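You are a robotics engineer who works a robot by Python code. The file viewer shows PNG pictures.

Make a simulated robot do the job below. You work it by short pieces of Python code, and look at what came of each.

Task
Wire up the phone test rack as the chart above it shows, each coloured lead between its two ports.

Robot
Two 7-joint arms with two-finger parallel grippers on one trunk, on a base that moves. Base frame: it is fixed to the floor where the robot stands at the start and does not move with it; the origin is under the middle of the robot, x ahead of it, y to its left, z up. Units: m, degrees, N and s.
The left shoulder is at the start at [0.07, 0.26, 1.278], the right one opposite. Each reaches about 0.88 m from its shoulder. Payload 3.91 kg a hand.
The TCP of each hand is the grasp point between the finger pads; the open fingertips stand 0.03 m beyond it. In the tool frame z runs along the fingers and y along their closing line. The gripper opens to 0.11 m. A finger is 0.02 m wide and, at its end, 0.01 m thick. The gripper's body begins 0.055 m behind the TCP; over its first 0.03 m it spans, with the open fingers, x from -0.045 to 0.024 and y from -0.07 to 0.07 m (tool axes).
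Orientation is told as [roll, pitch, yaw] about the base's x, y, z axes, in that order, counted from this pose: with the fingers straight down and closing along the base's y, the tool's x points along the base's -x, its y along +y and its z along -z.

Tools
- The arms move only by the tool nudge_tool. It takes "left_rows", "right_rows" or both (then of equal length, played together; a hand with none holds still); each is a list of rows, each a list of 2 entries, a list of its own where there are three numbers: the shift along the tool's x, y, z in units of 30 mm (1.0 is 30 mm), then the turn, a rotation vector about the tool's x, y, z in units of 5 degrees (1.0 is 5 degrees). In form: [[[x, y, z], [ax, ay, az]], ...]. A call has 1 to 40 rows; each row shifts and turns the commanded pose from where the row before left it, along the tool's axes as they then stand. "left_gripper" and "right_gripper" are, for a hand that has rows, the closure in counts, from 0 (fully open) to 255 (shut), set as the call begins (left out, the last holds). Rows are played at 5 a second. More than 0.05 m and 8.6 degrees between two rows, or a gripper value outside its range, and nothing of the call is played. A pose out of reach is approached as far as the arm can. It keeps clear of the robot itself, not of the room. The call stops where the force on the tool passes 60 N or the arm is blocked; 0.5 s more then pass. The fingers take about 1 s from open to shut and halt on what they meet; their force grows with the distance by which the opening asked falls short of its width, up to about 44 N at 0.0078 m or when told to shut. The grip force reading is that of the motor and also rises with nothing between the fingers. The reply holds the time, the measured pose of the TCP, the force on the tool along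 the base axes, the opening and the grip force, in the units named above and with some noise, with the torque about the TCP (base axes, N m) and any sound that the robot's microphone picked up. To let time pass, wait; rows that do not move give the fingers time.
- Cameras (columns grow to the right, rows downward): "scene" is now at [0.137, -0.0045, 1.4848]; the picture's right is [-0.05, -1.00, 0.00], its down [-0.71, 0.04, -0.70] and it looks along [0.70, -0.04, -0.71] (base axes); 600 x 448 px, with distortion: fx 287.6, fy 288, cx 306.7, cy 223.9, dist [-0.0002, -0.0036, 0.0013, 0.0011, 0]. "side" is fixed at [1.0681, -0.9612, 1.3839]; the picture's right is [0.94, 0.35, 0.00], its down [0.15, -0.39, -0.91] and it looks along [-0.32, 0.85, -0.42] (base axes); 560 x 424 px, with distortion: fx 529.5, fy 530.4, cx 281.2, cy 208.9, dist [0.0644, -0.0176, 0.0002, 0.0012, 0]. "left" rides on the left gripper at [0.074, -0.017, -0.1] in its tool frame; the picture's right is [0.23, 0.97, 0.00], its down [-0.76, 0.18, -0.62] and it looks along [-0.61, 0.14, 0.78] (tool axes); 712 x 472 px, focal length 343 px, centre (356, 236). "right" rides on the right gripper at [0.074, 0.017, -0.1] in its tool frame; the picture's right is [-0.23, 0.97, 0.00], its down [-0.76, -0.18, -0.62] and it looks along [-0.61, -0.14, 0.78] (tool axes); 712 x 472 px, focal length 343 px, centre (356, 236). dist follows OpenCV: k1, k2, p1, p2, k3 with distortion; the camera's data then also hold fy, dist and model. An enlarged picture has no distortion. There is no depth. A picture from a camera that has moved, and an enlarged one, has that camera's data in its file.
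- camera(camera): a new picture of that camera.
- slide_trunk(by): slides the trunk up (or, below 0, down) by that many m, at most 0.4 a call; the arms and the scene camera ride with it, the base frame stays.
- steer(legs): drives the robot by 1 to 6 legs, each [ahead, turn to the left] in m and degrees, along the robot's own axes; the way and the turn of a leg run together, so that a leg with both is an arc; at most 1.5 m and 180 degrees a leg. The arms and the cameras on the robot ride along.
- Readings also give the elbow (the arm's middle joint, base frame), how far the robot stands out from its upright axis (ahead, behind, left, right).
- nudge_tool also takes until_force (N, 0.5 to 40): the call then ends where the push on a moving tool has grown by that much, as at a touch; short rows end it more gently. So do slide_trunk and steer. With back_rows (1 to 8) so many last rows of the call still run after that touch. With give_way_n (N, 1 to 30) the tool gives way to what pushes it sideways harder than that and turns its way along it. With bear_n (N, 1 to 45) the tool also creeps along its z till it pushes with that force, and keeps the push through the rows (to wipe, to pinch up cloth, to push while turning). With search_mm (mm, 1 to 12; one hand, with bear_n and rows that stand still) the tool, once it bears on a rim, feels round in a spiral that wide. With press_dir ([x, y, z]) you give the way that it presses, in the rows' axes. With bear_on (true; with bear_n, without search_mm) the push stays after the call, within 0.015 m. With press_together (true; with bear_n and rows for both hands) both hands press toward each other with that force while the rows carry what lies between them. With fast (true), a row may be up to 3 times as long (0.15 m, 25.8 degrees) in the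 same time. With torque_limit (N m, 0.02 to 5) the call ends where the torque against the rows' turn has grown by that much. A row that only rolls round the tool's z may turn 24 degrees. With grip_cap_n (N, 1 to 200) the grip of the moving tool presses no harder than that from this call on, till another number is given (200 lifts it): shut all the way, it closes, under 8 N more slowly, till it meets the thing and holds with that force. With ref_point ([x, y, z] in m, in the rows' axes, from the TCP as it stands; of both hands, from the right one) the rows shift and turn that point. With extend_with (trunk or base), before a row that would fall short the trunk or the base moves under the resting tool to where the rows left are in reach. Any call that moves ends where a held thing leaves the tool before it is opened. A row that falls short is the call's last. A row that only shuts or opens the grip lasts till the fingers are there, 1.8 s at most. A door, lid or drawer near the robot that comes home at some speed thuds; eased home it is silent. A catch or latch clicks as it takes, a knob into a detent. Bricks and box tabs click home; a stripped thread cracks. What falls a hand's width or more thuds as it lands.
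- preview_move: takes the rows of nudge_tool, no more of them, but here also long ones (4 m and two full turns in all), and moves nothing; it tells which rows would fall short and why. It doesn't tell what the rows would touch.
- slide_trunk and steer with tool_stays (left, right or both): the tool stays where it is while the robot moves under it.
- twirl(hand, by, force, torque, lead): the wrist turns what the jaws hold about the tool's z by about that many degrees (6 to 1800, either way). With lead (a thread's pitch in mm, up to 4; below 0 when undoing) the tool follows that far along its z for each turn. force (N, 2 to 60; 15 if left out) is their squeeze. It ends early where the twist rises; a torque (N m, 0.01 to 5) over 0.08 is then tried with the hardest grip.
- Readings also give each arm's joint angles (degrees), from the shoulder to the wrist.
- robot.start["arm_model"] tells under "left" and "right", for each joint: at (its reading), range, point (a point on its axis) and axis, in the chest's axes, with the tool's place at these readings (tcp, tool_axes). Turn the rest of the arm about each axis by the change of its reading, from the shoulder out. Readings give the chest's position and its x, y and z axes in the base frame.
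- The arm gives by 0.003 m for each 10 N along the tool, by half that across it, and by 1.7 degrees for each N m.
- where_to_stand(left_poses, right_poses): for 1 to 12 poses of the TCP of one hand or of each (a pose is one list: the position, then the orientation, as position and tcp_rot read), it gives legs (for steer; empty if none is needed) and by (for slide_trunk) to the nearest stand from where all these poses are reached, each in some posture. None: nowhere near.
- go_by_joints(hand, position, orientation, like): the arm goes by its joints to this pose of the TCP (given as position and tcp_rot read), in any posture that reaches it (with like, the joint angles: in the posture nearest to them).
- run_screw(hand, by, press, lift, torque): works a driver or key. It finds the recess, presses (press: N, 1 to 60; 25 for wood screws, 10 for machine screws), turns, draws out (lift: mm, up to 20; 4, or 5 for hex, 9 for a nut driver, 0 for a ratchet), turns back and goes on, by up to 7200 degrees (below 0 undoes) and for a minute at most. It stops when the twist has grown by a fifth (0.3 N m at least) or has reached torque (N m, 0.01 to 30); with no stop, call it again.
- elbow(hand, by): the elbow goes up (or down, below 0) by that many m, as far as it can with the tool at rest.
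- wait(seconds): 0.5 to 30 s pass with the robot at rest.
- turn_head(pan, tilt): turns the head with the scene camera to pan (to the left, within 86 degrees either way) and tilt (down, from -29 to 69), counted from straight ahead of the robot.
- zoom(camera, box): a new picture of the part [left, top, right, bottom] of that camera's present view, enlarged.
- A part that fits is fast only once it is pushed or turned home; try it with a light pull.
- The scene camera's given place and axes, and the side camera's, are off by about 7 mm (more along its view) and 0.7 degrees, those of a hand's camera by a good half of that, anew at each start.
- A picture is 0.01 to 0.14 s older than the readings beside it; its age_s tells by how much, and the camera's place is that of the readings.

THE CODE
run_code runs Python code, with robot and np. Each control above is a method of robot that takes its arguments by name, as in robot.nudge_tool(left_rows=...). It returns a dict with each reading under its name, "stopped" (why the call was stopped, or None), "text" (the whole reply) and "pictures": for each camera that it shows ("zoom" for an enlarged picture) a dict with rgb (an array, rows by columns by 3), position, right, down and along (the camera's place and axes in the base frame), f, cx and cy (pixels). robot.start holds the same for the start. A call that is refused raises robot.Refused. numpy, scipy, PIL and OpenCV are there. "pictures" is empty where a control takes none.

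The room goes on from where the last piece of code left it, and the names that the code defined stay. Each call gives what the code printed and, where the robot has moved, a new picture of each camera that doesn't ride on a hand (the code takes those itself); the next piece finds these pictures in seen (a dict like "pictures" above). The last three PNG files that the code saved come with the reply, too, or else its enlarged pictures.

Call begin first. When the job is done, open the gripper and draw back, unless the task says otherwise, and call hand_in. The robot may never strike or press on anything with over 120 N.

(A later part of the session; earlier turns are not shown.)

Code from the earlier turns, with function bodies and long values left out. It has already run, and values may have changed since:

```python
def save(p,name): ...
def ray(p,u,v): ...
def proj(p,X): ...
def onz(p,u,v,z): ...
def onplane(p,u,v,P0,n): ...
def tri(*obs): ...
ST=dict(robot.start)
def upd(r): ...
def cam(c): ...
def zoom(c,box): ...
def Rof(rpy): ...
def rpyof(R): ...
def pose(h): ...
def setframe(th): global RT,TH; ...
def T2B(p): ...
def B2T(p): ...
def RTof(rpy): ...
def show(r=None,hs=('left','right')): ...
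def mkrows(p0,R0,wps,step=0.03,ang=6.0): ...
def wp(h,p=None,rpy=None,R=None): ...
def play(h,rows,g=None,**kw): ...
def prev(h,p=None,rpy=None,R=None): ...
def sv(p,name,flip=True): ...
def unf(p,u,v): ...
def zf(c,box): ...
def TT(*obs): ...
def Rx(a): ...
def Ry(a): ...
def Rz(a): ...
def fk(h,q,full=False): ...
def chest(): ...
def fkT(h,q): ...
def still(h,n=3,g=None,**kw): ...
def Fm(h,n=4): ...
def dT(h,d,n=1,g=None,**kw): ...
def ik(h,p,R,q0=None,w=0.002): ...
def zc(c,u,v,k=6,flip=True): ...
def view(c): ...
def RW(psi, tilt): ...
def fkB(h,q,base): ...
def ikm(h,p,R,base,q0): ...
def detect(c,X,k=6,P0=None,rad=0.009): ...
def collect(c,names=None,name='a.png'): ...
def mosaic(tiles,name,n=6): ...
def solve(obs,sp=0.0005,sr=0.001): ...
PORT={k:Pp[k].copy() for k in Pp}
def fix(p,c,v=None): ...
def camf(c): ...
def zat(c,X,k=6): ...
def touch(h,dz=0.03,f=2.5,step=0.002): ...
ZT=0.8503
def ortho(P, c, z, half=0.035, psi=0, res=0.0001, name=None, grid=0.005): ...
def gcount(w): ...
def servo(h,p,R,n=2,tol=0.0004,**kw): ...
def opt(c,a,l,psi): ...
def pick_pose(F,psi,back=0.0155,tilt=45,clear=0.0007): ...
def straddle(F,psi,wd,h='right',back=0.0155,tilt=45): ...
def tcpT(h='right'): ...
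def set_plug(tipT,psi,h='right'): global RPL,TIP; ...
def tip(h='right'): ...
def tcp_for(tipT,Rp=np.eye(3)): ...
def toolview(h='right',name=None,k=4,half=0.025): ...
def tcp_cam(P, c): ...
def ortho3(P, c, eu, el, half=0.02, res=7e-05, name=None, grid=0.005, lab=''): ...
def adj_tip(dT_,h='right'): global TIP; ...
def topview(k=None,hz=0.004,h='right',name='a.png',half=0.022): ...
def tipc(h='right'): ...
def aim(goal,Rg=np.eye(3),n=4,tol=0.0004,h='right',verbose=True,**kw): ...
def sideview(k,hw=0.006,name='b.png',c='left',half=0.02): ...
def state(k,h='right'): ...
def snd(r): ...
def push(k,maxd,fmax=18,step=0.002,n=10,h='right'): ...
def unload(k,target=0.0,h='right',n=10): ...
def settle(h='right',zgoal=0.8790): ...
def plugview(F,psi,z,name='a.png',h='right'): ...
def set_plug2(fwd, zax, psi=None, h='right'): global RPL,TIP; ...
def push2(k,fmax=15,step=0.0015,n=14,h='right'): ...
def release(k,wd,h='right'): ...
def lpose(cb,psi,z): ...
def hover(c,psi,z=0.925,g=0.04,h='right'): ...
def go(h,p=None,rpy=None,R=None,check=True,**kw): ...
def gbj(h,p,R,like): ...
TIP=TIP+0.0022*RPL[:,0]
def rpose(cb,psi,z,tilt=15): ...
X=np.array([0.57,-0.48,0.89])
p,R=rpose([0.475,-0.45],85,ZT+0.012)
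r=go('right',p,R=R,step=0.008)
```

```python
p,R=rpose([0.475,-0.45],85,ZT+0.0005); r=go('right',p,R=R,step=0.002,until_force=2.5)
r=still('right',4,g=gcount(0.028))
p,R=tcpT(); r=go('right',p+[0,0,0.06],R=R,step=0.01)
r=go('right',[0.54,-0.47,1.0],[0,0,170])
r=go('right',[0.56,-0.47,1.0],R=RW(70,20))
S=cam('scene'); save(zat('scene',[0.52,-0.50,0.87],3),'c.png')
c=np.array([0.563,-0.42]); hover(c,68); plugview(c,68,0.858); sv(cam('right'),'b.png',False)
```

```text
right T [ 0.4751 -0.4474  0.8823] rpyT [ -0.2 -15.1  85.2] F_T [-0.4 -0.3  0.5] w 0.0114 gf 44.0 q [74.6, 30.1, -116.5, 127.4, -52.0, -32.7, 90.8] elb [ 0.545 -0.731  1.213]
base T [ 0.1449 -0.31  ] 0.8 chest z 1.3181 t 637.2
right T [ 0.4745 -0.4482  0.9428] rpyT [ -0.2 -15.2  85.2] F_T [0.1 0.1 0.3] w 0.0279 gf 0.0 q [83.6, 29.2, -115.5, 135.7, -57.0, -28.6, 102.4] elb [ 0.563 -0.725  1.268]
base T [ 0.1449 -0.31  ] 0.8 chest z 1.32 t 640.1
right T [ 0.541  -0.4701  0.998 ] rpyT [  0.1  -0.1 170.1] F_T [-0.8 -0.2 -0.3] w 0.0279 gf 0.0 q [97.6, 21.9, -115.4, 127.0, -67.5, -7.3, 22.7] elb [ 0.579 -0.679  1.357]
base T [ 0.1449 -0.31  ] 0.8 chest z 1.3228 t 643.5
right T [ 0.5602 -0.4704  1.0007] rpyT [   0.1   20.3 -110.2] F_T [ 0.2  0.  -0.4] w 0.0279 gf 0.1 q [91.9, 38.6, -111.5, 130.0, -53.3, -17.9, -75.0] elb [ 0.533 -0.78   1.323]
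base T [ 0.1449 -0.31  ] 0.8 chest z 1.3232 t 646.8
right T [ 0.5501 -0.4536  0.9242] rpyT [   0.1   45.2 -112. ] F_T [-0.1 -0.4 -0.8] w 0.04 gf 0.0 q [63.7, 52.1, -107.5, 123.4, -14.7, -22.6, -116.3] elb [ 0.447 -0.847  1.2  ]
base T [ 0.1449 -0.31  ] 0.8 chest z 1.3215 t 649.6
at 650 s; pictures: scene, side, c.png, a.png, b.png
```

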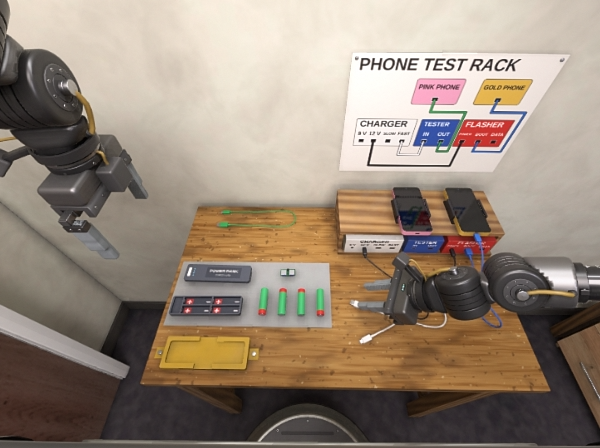

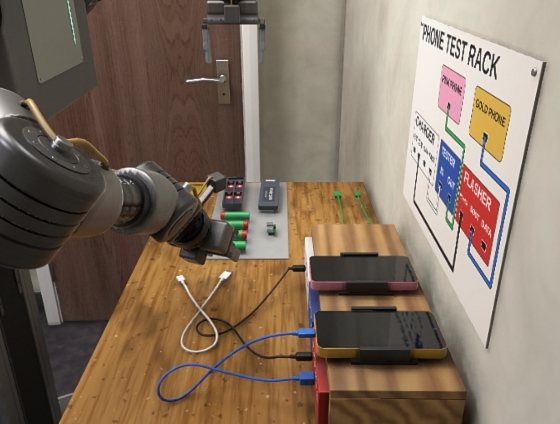

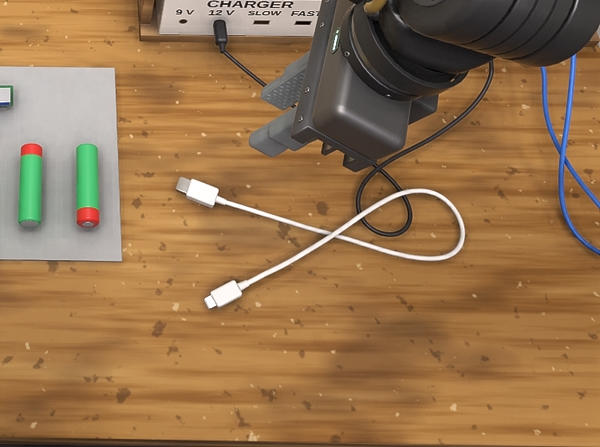

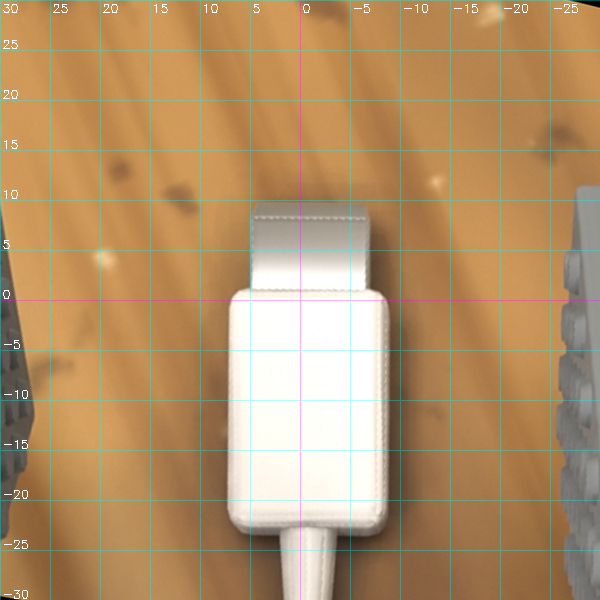

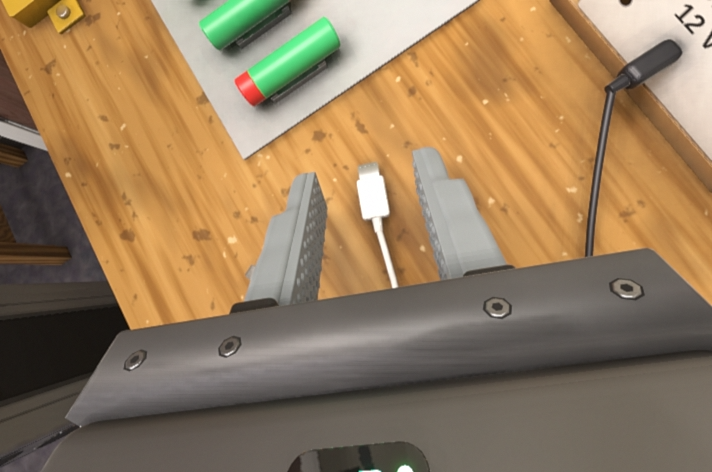

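```python
F=opt(c,1.1,-0.8,68); psi=68
p,R=straddle(F,psi,0.028,back=0.0170); settle(zgoal=0.8780); plugview(F,psi,0.858)
r=still('right',5,g=255); show(r,['right'])
set_plug2(0.0265,ZT+0.004); topview(hz=0.00225,name='b.png');
```

```text
right T [ 0.5524 -0.4472  0.8793] rpyT [  -0.5   45.  -112. ] F_T [0.1 0.3 0.6] w 0.0283 gf 0.0 q [58.2, 49.1, -107.6, 116.3, -10.7, -20.0, -121.3] elb [ 0.445 -0.834  1.17 ]
base T [ 0.145  -0.3099] 0.8 chest z 1.3214 t 655.8
aim [ 0.5525 -0.4482  0.8793]
settled [ 0.5533 -0.4468  0.8775] [ 0.29 -0.11  0.2 ]
right T [ 0.5534 -0.4468  0.8776] rpyT [  -0.4   45.  -112. ] F_T [ 1.  -0.1  0.9] w 0.0145 gf 43.7 q [58.0, 49.0, -107.5, 116.1, -10.6, -19.9, -121.5] elb [ 0.447 -0.835  1.168]
base T [ 0.145  -0.3099] 0.8 chest z 1.3215 t 659.0
TIP [11.0639  1.5    46.4184] corner z 0.8509832423083877 psi 68.25014047354047
at 659 s; pictures: scene, side, a.png, b.png
```

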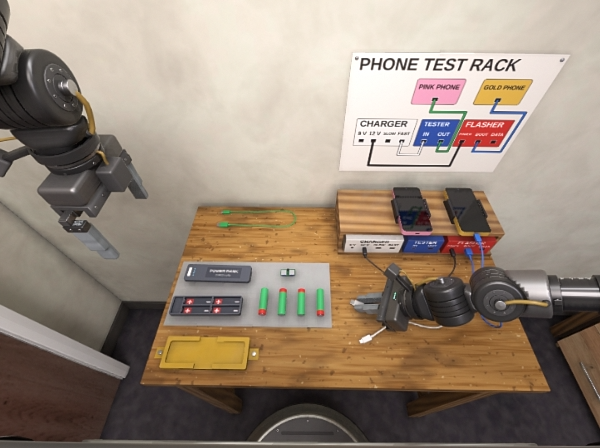

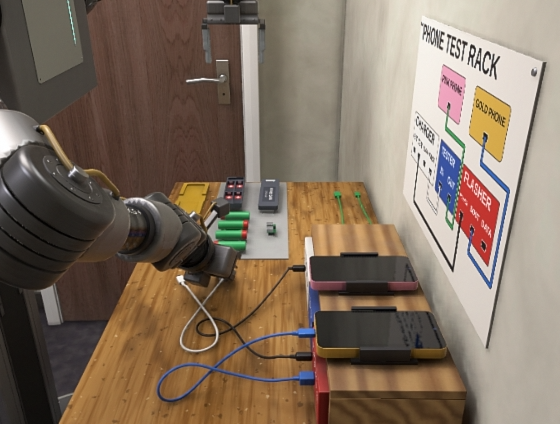

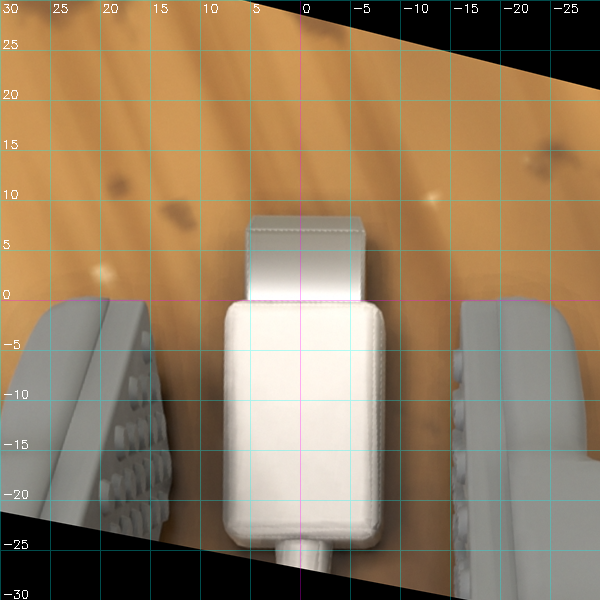

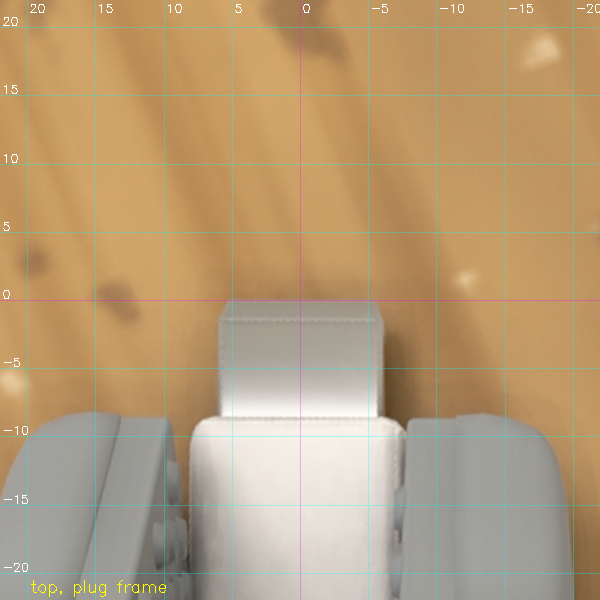

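```python
TIP=TIP+0.0005*RPL[:,0]
def elbow_up(zmin=1.17,h='right'):
    z=ST[h+'_elbow'][2]
    if z<zmin:
        r=upd(robot.elbow(hand=h,by=float(zmin+0.04-z))); show(r,[h])
p,R=tcpT(); r=go('right',p+[0.01,-0.01,0.035],R=R,step=0.008)
r=go('right',[0.60,-0.51,0.925],R=RW(30,45),step=0.01,ang=4); elbow_up()
p,R=tcp_for(PORT['FAST']-[0.025,0,-0.005]); r=go('right',p,R=R,step=0.01,ang=4); elbow_up()
r=go('left',[0.60,-0.20,1.08],[0,-25,-75])
r=go('left',[0.61,-0.345,0.965],[0,-40,-70])
p,R=tcp_for(PORT['FAST']-[0.006,0,0]); r=go('right',p,R=R,step=0.005,until_force=4); still('right',3)
mosaic([topview('FAST',hz=0.00225,name=None,half=0.015),sideview('FAST',hw=0.006,name=None,half=0.015)],'a.png',2); sv(cam('left'),'b.png')
```

```text
right T [ 0.5628 -0.4578  0.913 ] rpyT [  -0.5   44.9 -112. ] F_T [-0.6 -0.1 -0.5] w 0.0145 gf 44.3 q [63.1, 51.4, -107.3, 119.4, -14.6, -19.0, -117.3] elb [ 0.45  -0.844  1.198]
base T [ 0.1449 -0.31  ] 0.8 chest z 1.3226 t 660.4
right T [ 0.5996 -0.5089  0.9257] rpyT [  -0.3   45.3 -150.6] F_T [-0.7 -0.4  0.4] w 0.0145 gf 44.3 q [56.5, 54.1, -104.0, 125.9, -1.1, -50.4, -101.3] elb [ 0.422 -0.855  1.18 ]
base T [ 0.145  -0.3099] 0.8 chest z 1.3227 t 662.9
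right T [ 0.641  -0.5277  0.9165] rpyT [   0.3   45.2 -179.5] F_T [-0.4  0.   0.2] w 0.0145 gf 44.2 q [51.2, 45.6, -91.7, 120.3, -18.1, -74.3, -71.3] elb [ 0.446 -0.816  1.144]
base T [ 0.1449 -0.31  ] 0.8 chest z 1.3245 t 664.9
right T [ 0.6409 -0.5274  0.9165] rpyT [  -0.3   45.1 -179.9] F_T [ 0.1 -0.3 -0.8] w 0.0145 gf 44.2 q [71.0, 39.7, -114.6, 120.5, -32.1, -72.6, -39.8] elb [ 0.508 -0.787  1.209]
base T [ 0.1449 -0.31  ] 0.8 chest z 1.3214 t 666.2
left T [ 0.6002 -0.2017  1.0776] rpyT [ -0.1 -24.6 -75. ] F_T [-0.1 -0.2  1.4] w 0.1096 gf 0.1 q [103.6, 31.4, -111.6, 123.5, -47.8, -4.3, 104.1] elb [0.54  0.126 1.396]
base T [ 0.145  -0.3099] 0.8 chest z 1.3255 t 668.5
left T [ 0.6099 -0.3467  0.9658] rpyT [ -0.1 -40.3 -70.1] F_T [-0.   0.4 -0.7] w 0.1096 gf 0.1 q [80.9, 17.4, -111.2, 108.9, -27.9, -24.6, 94.4] elb [0.577 0.041 1.252]
base T [ 0.145  -0.3099] 0.8 chest z 1.3223 t 670.4
right T [ 0.6595 -0.5292  0.9101] rpyT [ -0.3  45.3 179.5] F_T [-0.2 -0.6  0.1] w 0.0145 gf 43.4 q [72.3, 38.6, -116.2, 116.8, -28.9, -69.7, -41.4] elb [ 0.515 -0.778  1.216]
base T [ 0.145  -0.3099] 0.8 chest z 1.3223 t 671.9
port seen - model [ 0.     -0.7395  0.0437]
tip-port [-7.4271  0.036   0.4408] plug rpy [-0.07 -0.2  -0.35]
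at 673 s; pictures: scene, side, a.png, b.png
```

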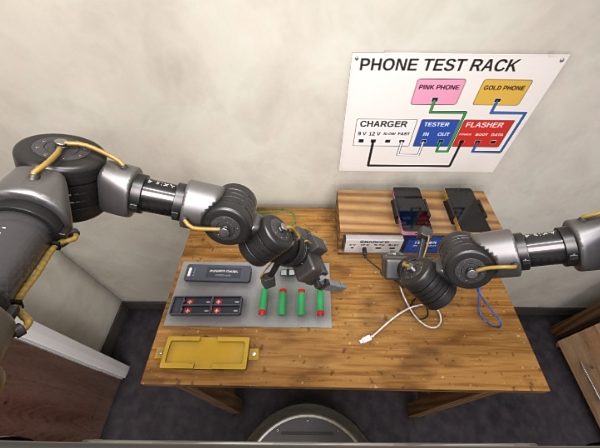

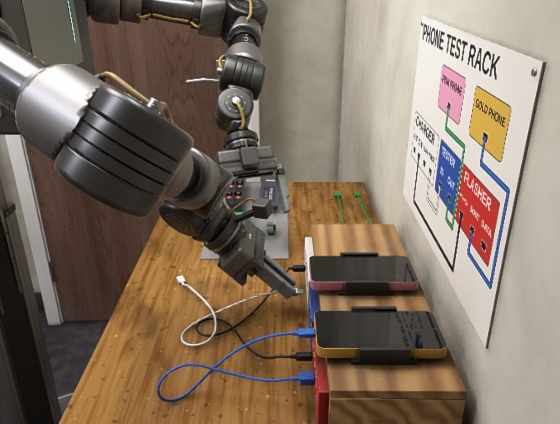

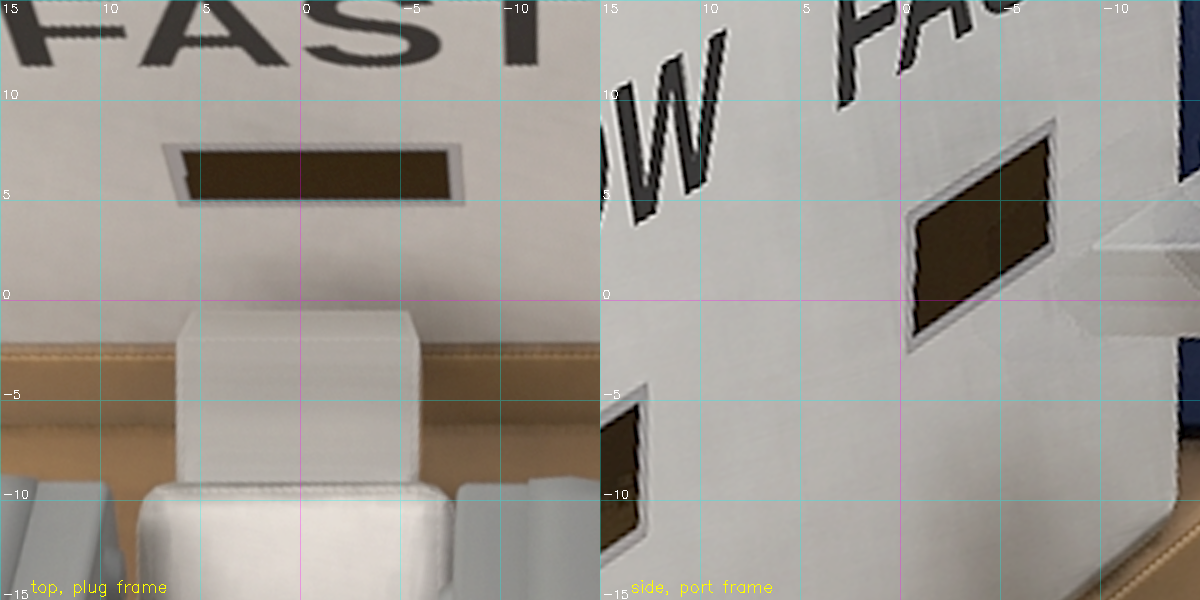

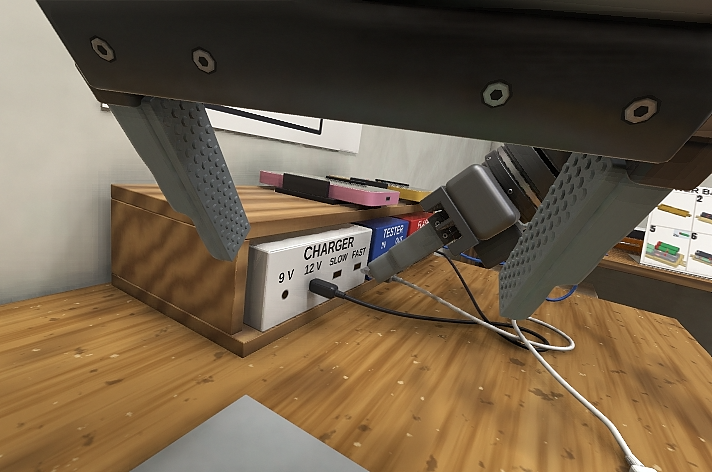

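```python
r=dT('right',[0.004,-0.0008,0.0005],3); still('right',2)
mosaic([topview(hz=0.00225,name=None,half=0.015),sideview('FAST',hw=0.006,name=None,half=0.015)],'a.png',2)
r=dT('right',[0.006,0,0],6,until_force=5); snd(r)
ok=push2('FAST',fmax=15,n=12); print(ok)
mosaic([topview(hz=0.00225,name=None,half=0.015),sideview('FAST',hw=0.008,name=None,half=0.015)],'b.png',2)
```

```text
tip-port [ 1.4  -1.69  0.29] F [-2.8 -0.4  0.6] M [ 0.01  0.05 -0.05] w 0.0145 rpy [-0.1 -0.1 -0.2]
tip-port [ 2.2 -1.8  0.2] F [-4.2 -0.1  0.9]
tip-port [ 2.9 -1.2  0. ] F [-4.9  0.1 -1.2]
tip-port [ 4.5 -2.   0.2] F [-8.2  0.3 -0.5]
tip-port [ 4.8 -2.1  0.2] F [-9.2  0.3 -0.2]
tip-port [ 6.7 -1.3 -0.2] F [-7.8 -0.3  1.1]
>> heard: snap
tip-port [ 7.1 -1.5  0.2] F [-7.9 -0.1 -0.2]
tip-port [ 8.6 -1.3 -0.3] F [-9.1  0.3 -0.2]
tip-port [ 9.8 -1.1 -0.7] F [-12.4   0.4   0.5]
True
at 687 s; pictures: scene, side, a.png, b.png
```

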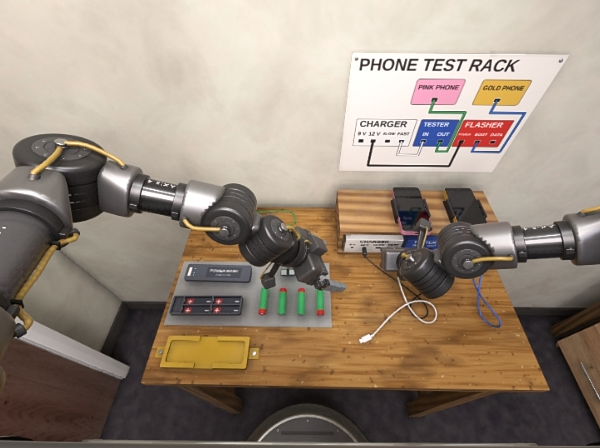

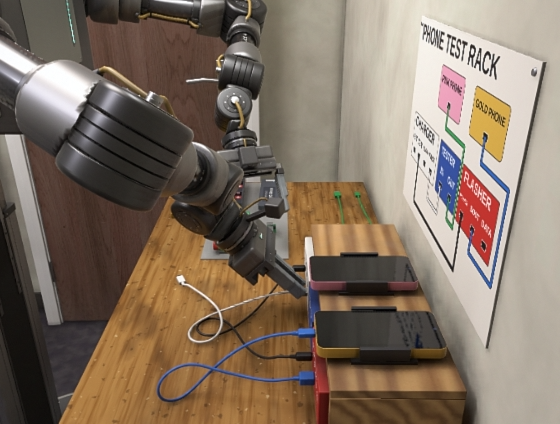

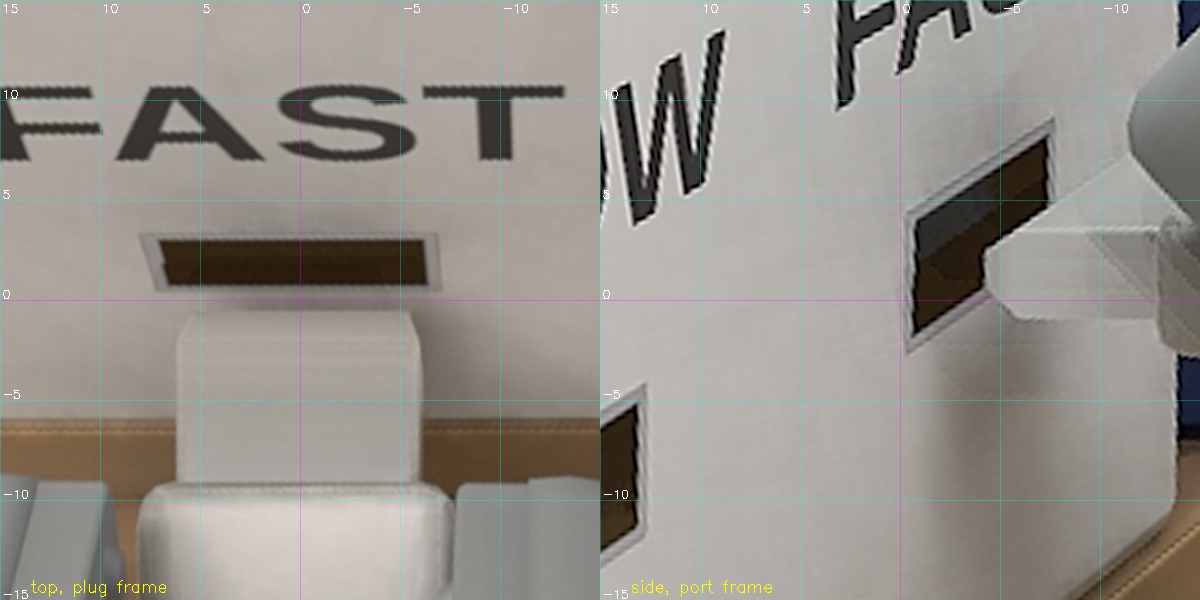

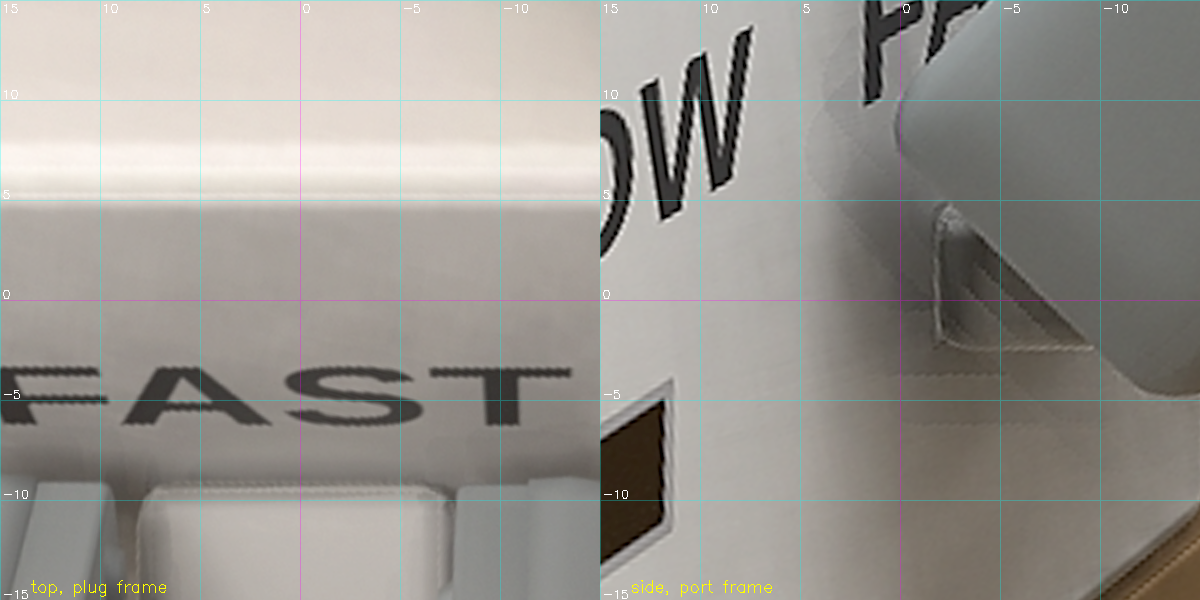

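```python
release('FAST',0.025); elbow_up()
sv(zat('left',PORT['FAST']-[0.012,0,0],4),'c.png')
r=go('left',[0.60,-0.20,1.06],[0,-30,-72])
r=go('right',[0.58,-0.54,0.985],R=RW(50,45)); elbow_up()
S=cam('scene'); c=B2T(onz(S,364,340.5,0.856))[:2]; print(c)
hover(c,120); plugview(c,120,0.857); sv(cam('right'),'b.png',False)
```

```text
tip-port [ 9.71 -1.9  -0.6 ] F [ 2.4 -0.3  0.9] M [-0.02 -0.1   0.05] w 0.0145 rpy [-0.1 -0.3 -0.1]
tip-port [ 8.95 -1.95 -0.1 ] F [-0.4  0.2  0.4] M [0.03 0.01 0.02] w 0.0145 rpy [ 0.  -0.  -0.3]
right T [ 0.6441 -0.5283  0.9414] rpyT [ -0.4  45.3 179.6] F_T [0.1 0.1 0.3] w 0.0248 gf 0.1 q [69.3, 38.3, -103.0, 122.6, -61.1, -71.9, -18.9] elb [ 0.512 -0.775  1.205]
base T [ 0.145  -0.3099] 0.8 chest z 1.3225 t 706.5
left T [ 0.5979 -0.1993  1.0597] rpyT [ -0.1 -30.2 -71.9] F_T [-0.6  1.  -0.1] w 0.1096 gf 0.1 q [99.5, 35.1, -112.7, 125.3, -41.9, -10.6, 101.8] elb [0.532 0.15  1.368]
base T [ 0.145  -0.3099] 0.8 chest z 1.3251 t 708.3
right T [ 0.579  -0.5406  0.9867] rpyT [   0.5   45.1 -129.5] F_T [-0.1  0.9  0.6] w 0.0248 gf 0.0 q [74.6, 65.5, -111.5, 130.7, -14.7, -26.6, -103.6] elb [ 0.397 -0.901  1.263]
base T [ 0.145  -0.3099] 0.8 chest z 1.3228 t 710.6
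[ 0.4686 -0.4351]
right T [ 0.484  -0.4658  0.9235] rpyT [  0.3  45.  -60. ] F_T [-0.   0.5  0.3] w 0.0396 gf 0.1 q [77.2, 44.7, -117.7, 114.6, -33.3, 14.2, -145.6] elb [ 0.499 -0.813  1.244]
base T [ 0.145  -0.3099] 0.8 chest z 1.321 t 714.9
at 715 s; pictures: scene, side, c.png, a.png, b.png
```

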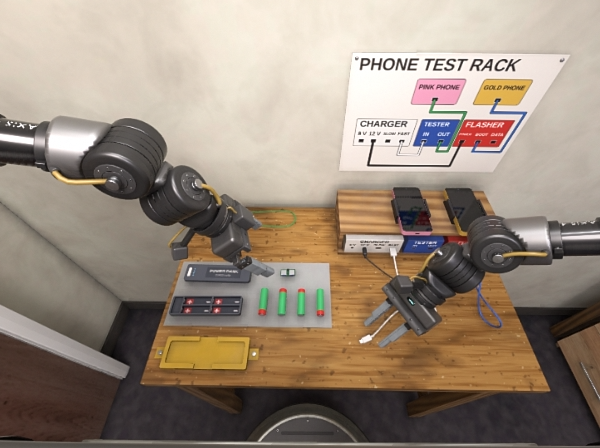

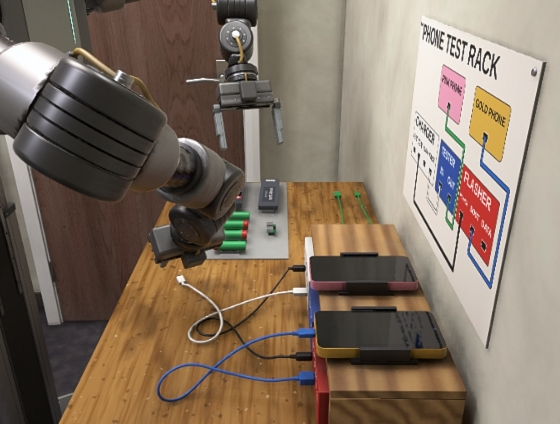

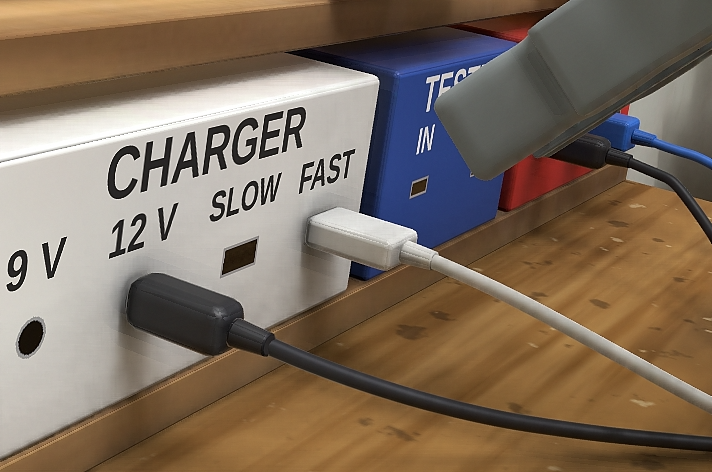

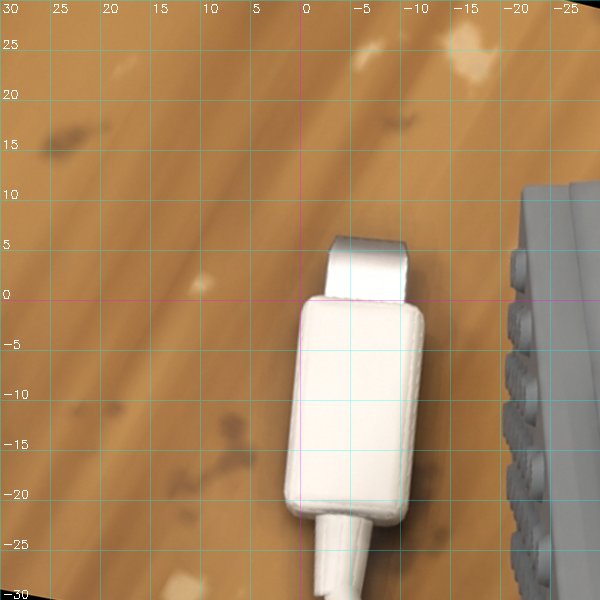

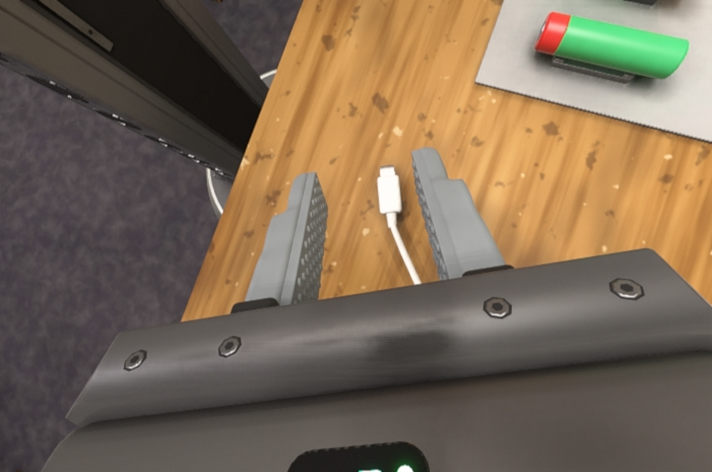

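```python
F=opt(c,0.0,-6.3,120); psi=115
p,R=straddle(F,psi,0.024,back=0.0160); settle(zgoal=0.8776); plugview(F,psi,0.857)
r=still('right',5,g=255); show(r,['right'])
set_plug2(0.0238,ZT+0.0033); topview(hz=0.0013,name='b.png');
```

```text
right T [ 0.4867 -0.4601  0.8794] rpyT [  0.1  45.  -64.7] F_T [ 0.5 -0.4 -0.2] w 0.0244 gf 0.0 q [71.4, 43.2, -118.9, 109.7, -27.7, 11.4, -146.5] elb [ 0.494 -0.809  1.212]
base T [ 0.145  -0.3099] 0.8 chest z 1.3235 t 720.6
aim [ 0.4868 -0.4592  0.8793]
settled [ 0.4866 -0.459   0.879 ] [ 0.41 -0.14  2.12]
right T [ 0.4872 -0.4604  0.8792] rpyT [ -0.   45.2 -64.8] F_T [-2.  -0.6  4.7] w 0.0114 gf 43.9 q [71.2, 43.1, -118.9, 109.2, -27.7, 11.8, -146.8] elb [ 0.495 -0.804  1.214]
base T [ 0.1449 -0.31  ] 0.8 chest z 1.3224 t 724.9
TIP [ 8.2379  1.5    45.4308] corner z 0.8515291474517007 psi 115.09283146785164
at 725 s; pictures: scene, side, a.png, b.png
```

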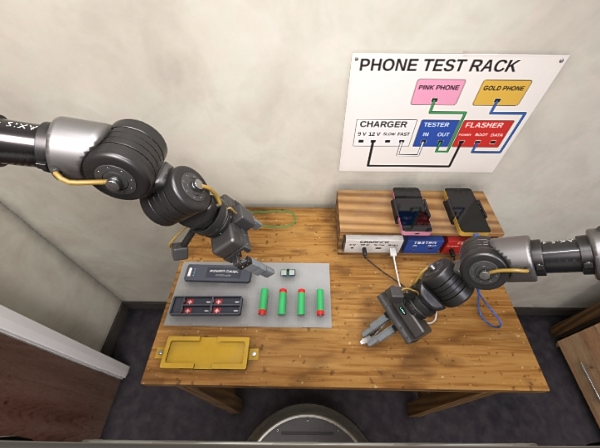

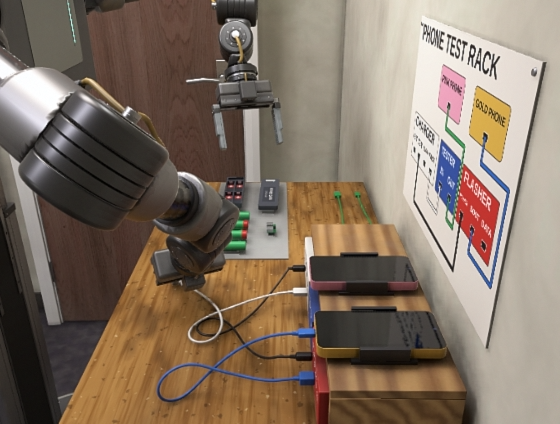

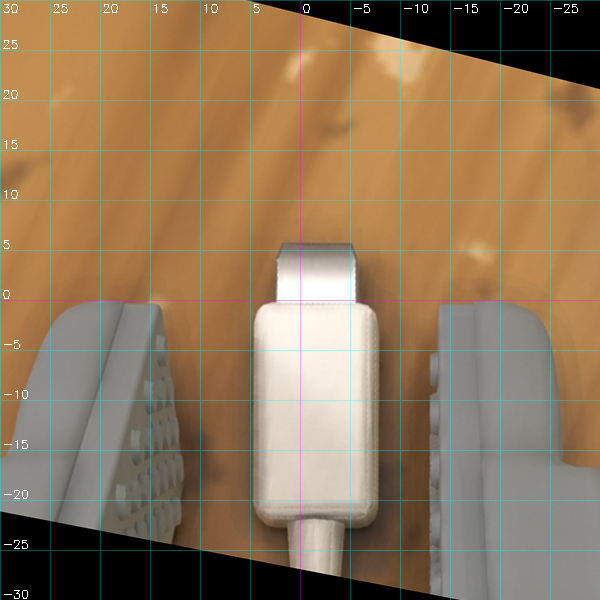

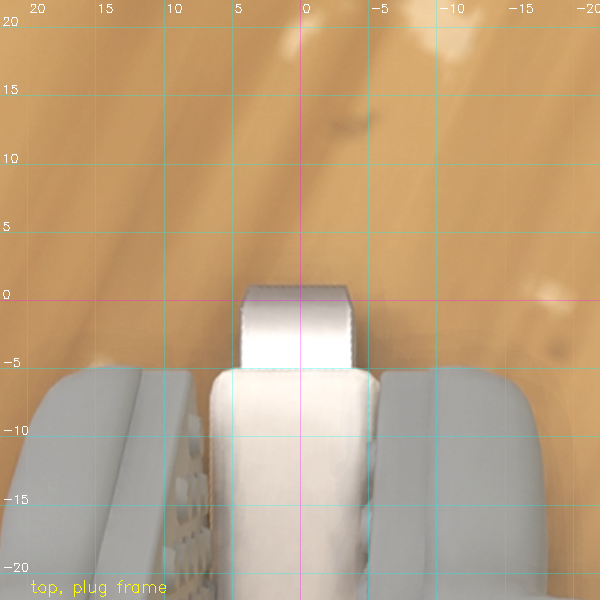

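```python
TIP=TIP+0.001*RPL[:,0]+0.0012*RPL[:,2]
p,R=tcpT(); r=go('right',p+[0.01,-0.01,0.06],R=R,step=0.008)
r=go('right',[0.57,-0.56,0.96],R=RW(50,45),step=0.01,ang=4); elbow_up()
p,R=tcp_for(PORT['IN']-[0.03,0,-0.015]); r=go('right',p,R=R,step=0.01,ang=4); elbow_up()
r=go('left',[0.615,-0.40,0.975],[0,-40,-70])
p,R=tcp_for(PORT['IN']-[0.006,0,0]); r=go('right',p,R=R,step=0.005,until_force=4); still('right',3)
mosaic([topview('IN',hz=0.0013,name=None,half=0.015),sideview('IN',hw=0.0042,name=None,half=0.015)],'a.png',2); sv(cam('left'),'b.png')
```

```text
right T [ 0.4965 -0.4699  0.9381] rpyT [  0.1  45.1 -64.9] F_T [ 0.8  0.4 -0.5] w 0.0114 gf 43.6 q [78.2, 47.3, -116.6, 116.0, -32.5, 13.5, -141.9] elb [ 0.49  -0.825  1.25 ]
base T [ 0.145  -0.3099] 0.8 chest z 1.3223 t 726.9
right T [ 0.5702 -0.5605  0.9585] rpyT [   0.1   45.  -129.9] F_T [ 0.3  0.3 -0.3] w 0.0114 gf 44.5 q [67.7, 67.9, -109.9, 127.9, -10.3, -23.8, -110.3] elb [ 0.375 -0.906  1.25 ]
base T [ 0.145  -0.3099] 0.8 chest z 1.3228 t 730.9
right T [ 0.6371 -0.587   0.9287] rpyT [   0.5   45.4 -179.5] F_T [ 0.2 -0.2 -0.3] w 0.0114 gf 43.9 q [63.1, 53.8, -105.7, 124.1, -13.9, -68.7, -67.6] elb [ 0.436 -0.854  1.199]
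base T [ 0.145  -0.3099] 0.8 chest z 1.3175 t 733.9
left T [ 0.6153 -0.3984  0.9755] rpyT [  0.5 -40.  -70.1] F_T [0.4 0.1 0.4] w 0.1096 gf 0.0 q [81.8, 9.2, -109.5, 103.5, -31.0, -24.7, 99.5] elb [ 0.586 -0.014  1.259]
base T [ 0.145  -0.3099] 0.8 chest z 1.3213 t 736.2
right T [ 0.6631 -0.5834  0.9109] rpyT [ -0.2  45.3 179.9] F_T [-0.5 -0.4  0.3] w 0.0114 gf 43.8 q [62.3, 51.3, -105.8, 117.2, -10.4, -64.1, -70.2] elb [ 0.446 -0.843  1.19 ]
base T [ 0.145  -0.3099] 0.8 chest z 1.3213 t 738.1
port seen - model [ 0.     -0.4827 -0.7527]
tip-port [-5.2697  2.6493 -0.0374] plug rpy [ 0.25 -0.14 -0.12]
left: port seen - model [ 0.     -2.5297 -0.7962]
at 739 s; pictures: scene, side, a.png, b.png
```

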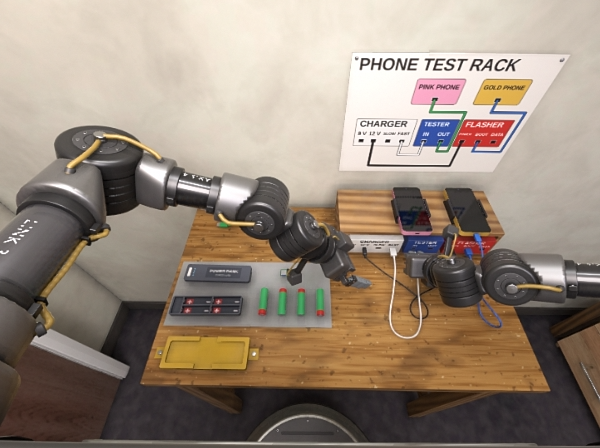

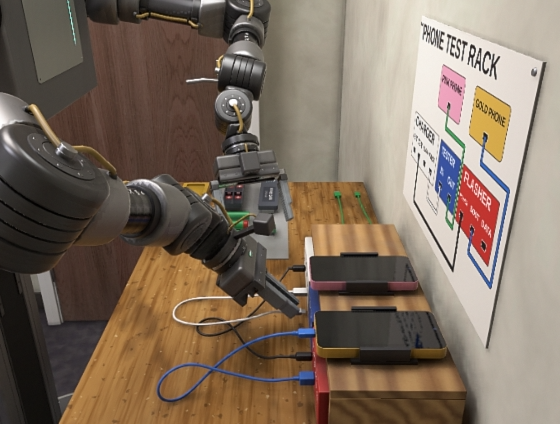

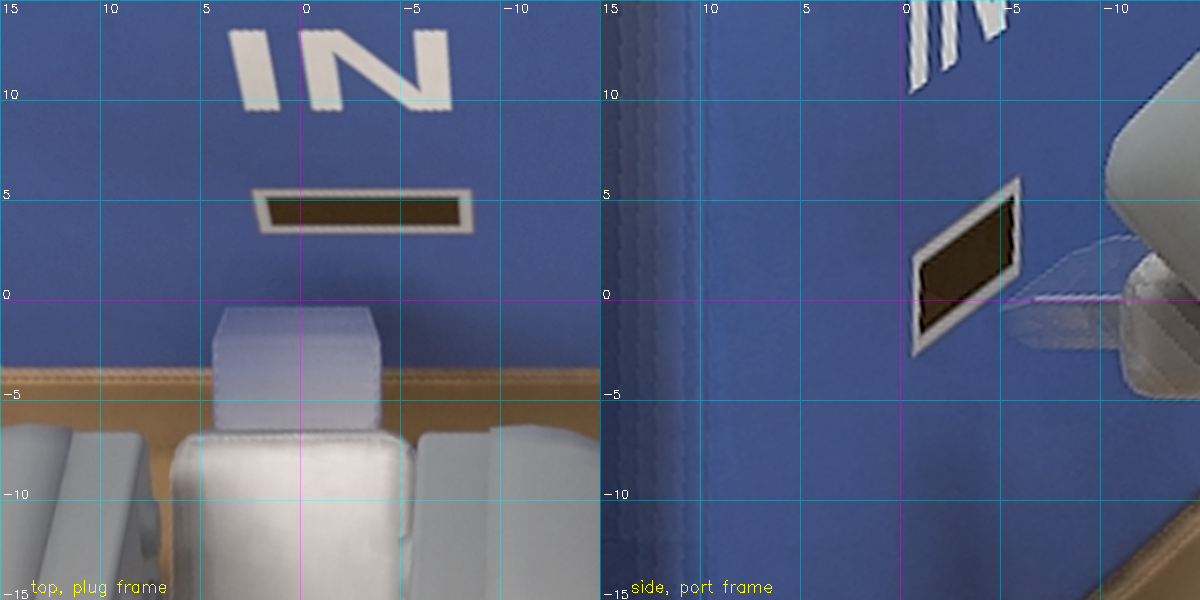

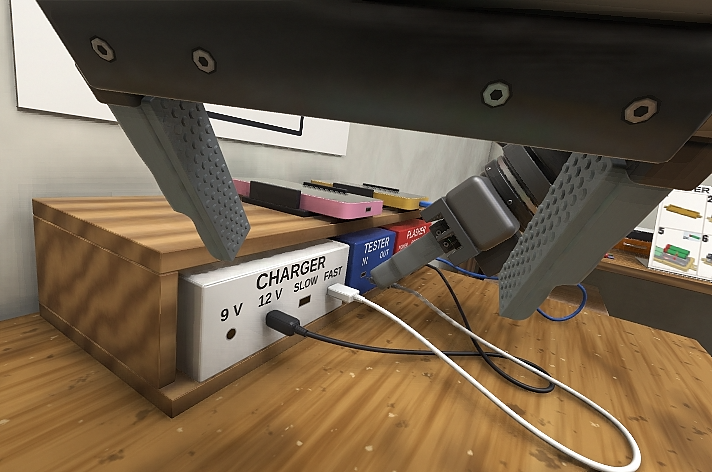

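```python
r=dT('right',[0.002,-0.0033,0.0002],3); still('right',2)
mosaic([topview(hz=0.0013,name=None,half=0.015),sideview('IN',hw=0.0042,name=None,half=0.015)],'a.png',2)
```

```text
at 740 s; pictures: scene, side, a.png
```

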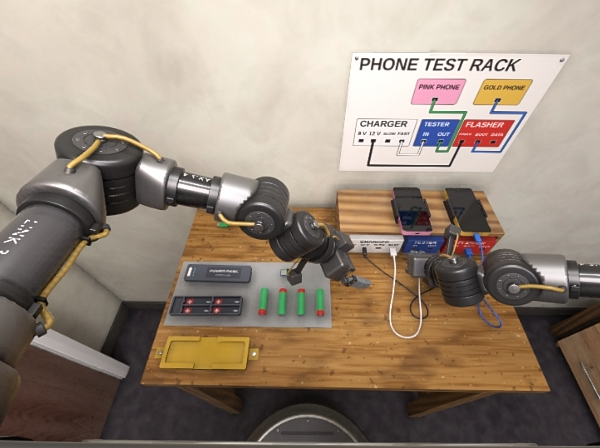

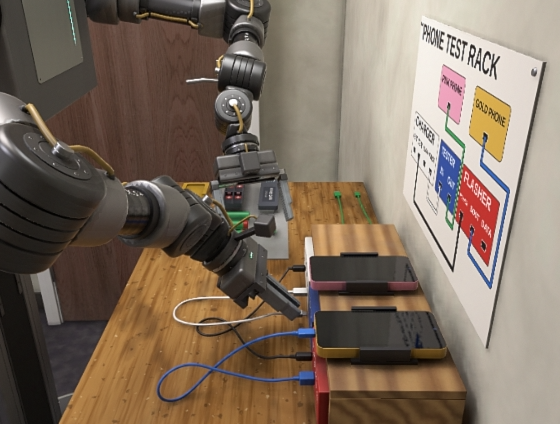

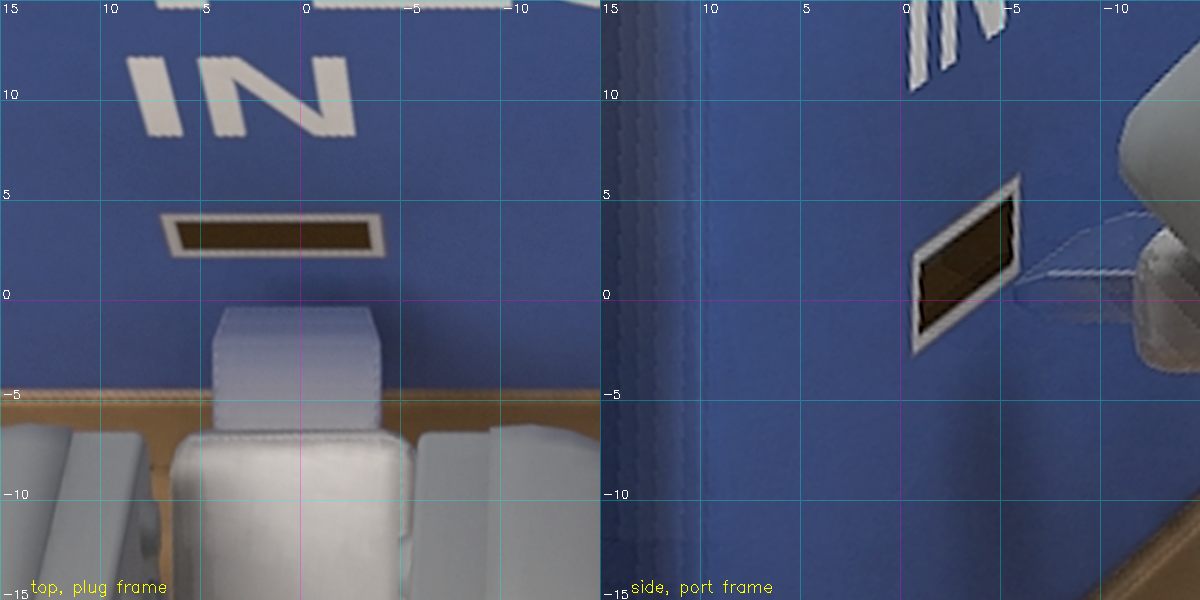

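```python
r=dT('right',[0.002,0.0011,0.0005],3); still('right',2)
mosaic([topview(hz=0.0013,name=None,half=0.015),sideview('IN',hw=0.0042,name=None,half=0.015)],'a.png',2)
```

```text
at 742 s; pictures: scene, side, a.png
```

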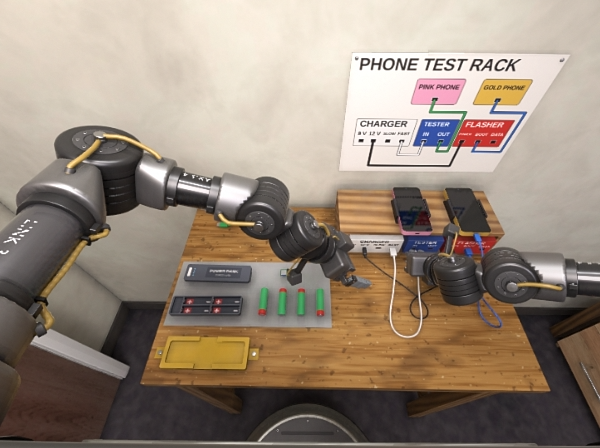

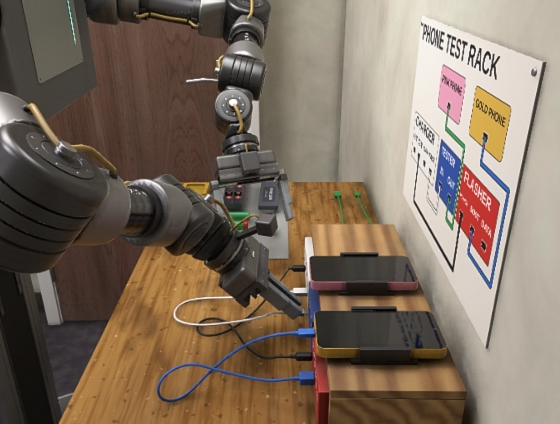

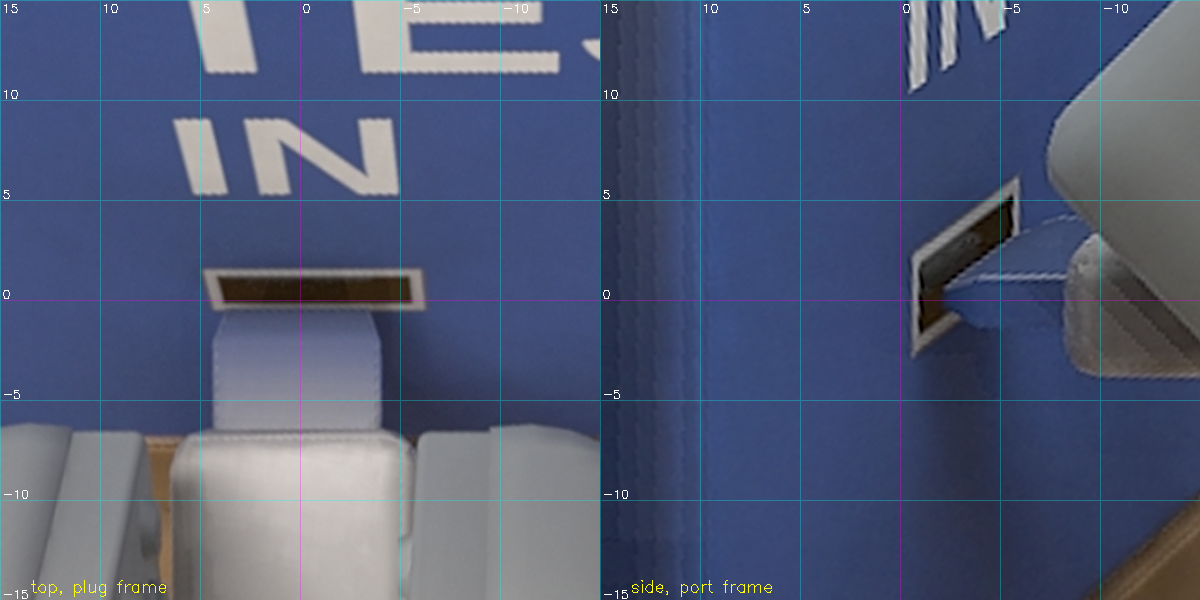

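```python
r=dT('right',[0.0035,-0.0005,0],4,until_force=5); snd(r); state('IN')
mosaic([topview(hz=0.0013,name=None,half=0.015),sideview('IN',hw=0.0042,name=None,half=0.015)],'a.png',2)
```

```text
tip-port [ 1.53 -0.02  0.35] F [-3.   0.9  0.1] M [-0.01  0.07  0.03] w 0.0114 rpy [ 0.2  0.1 -0. ]
at 744 s; pictures: scene, side, a.png
```

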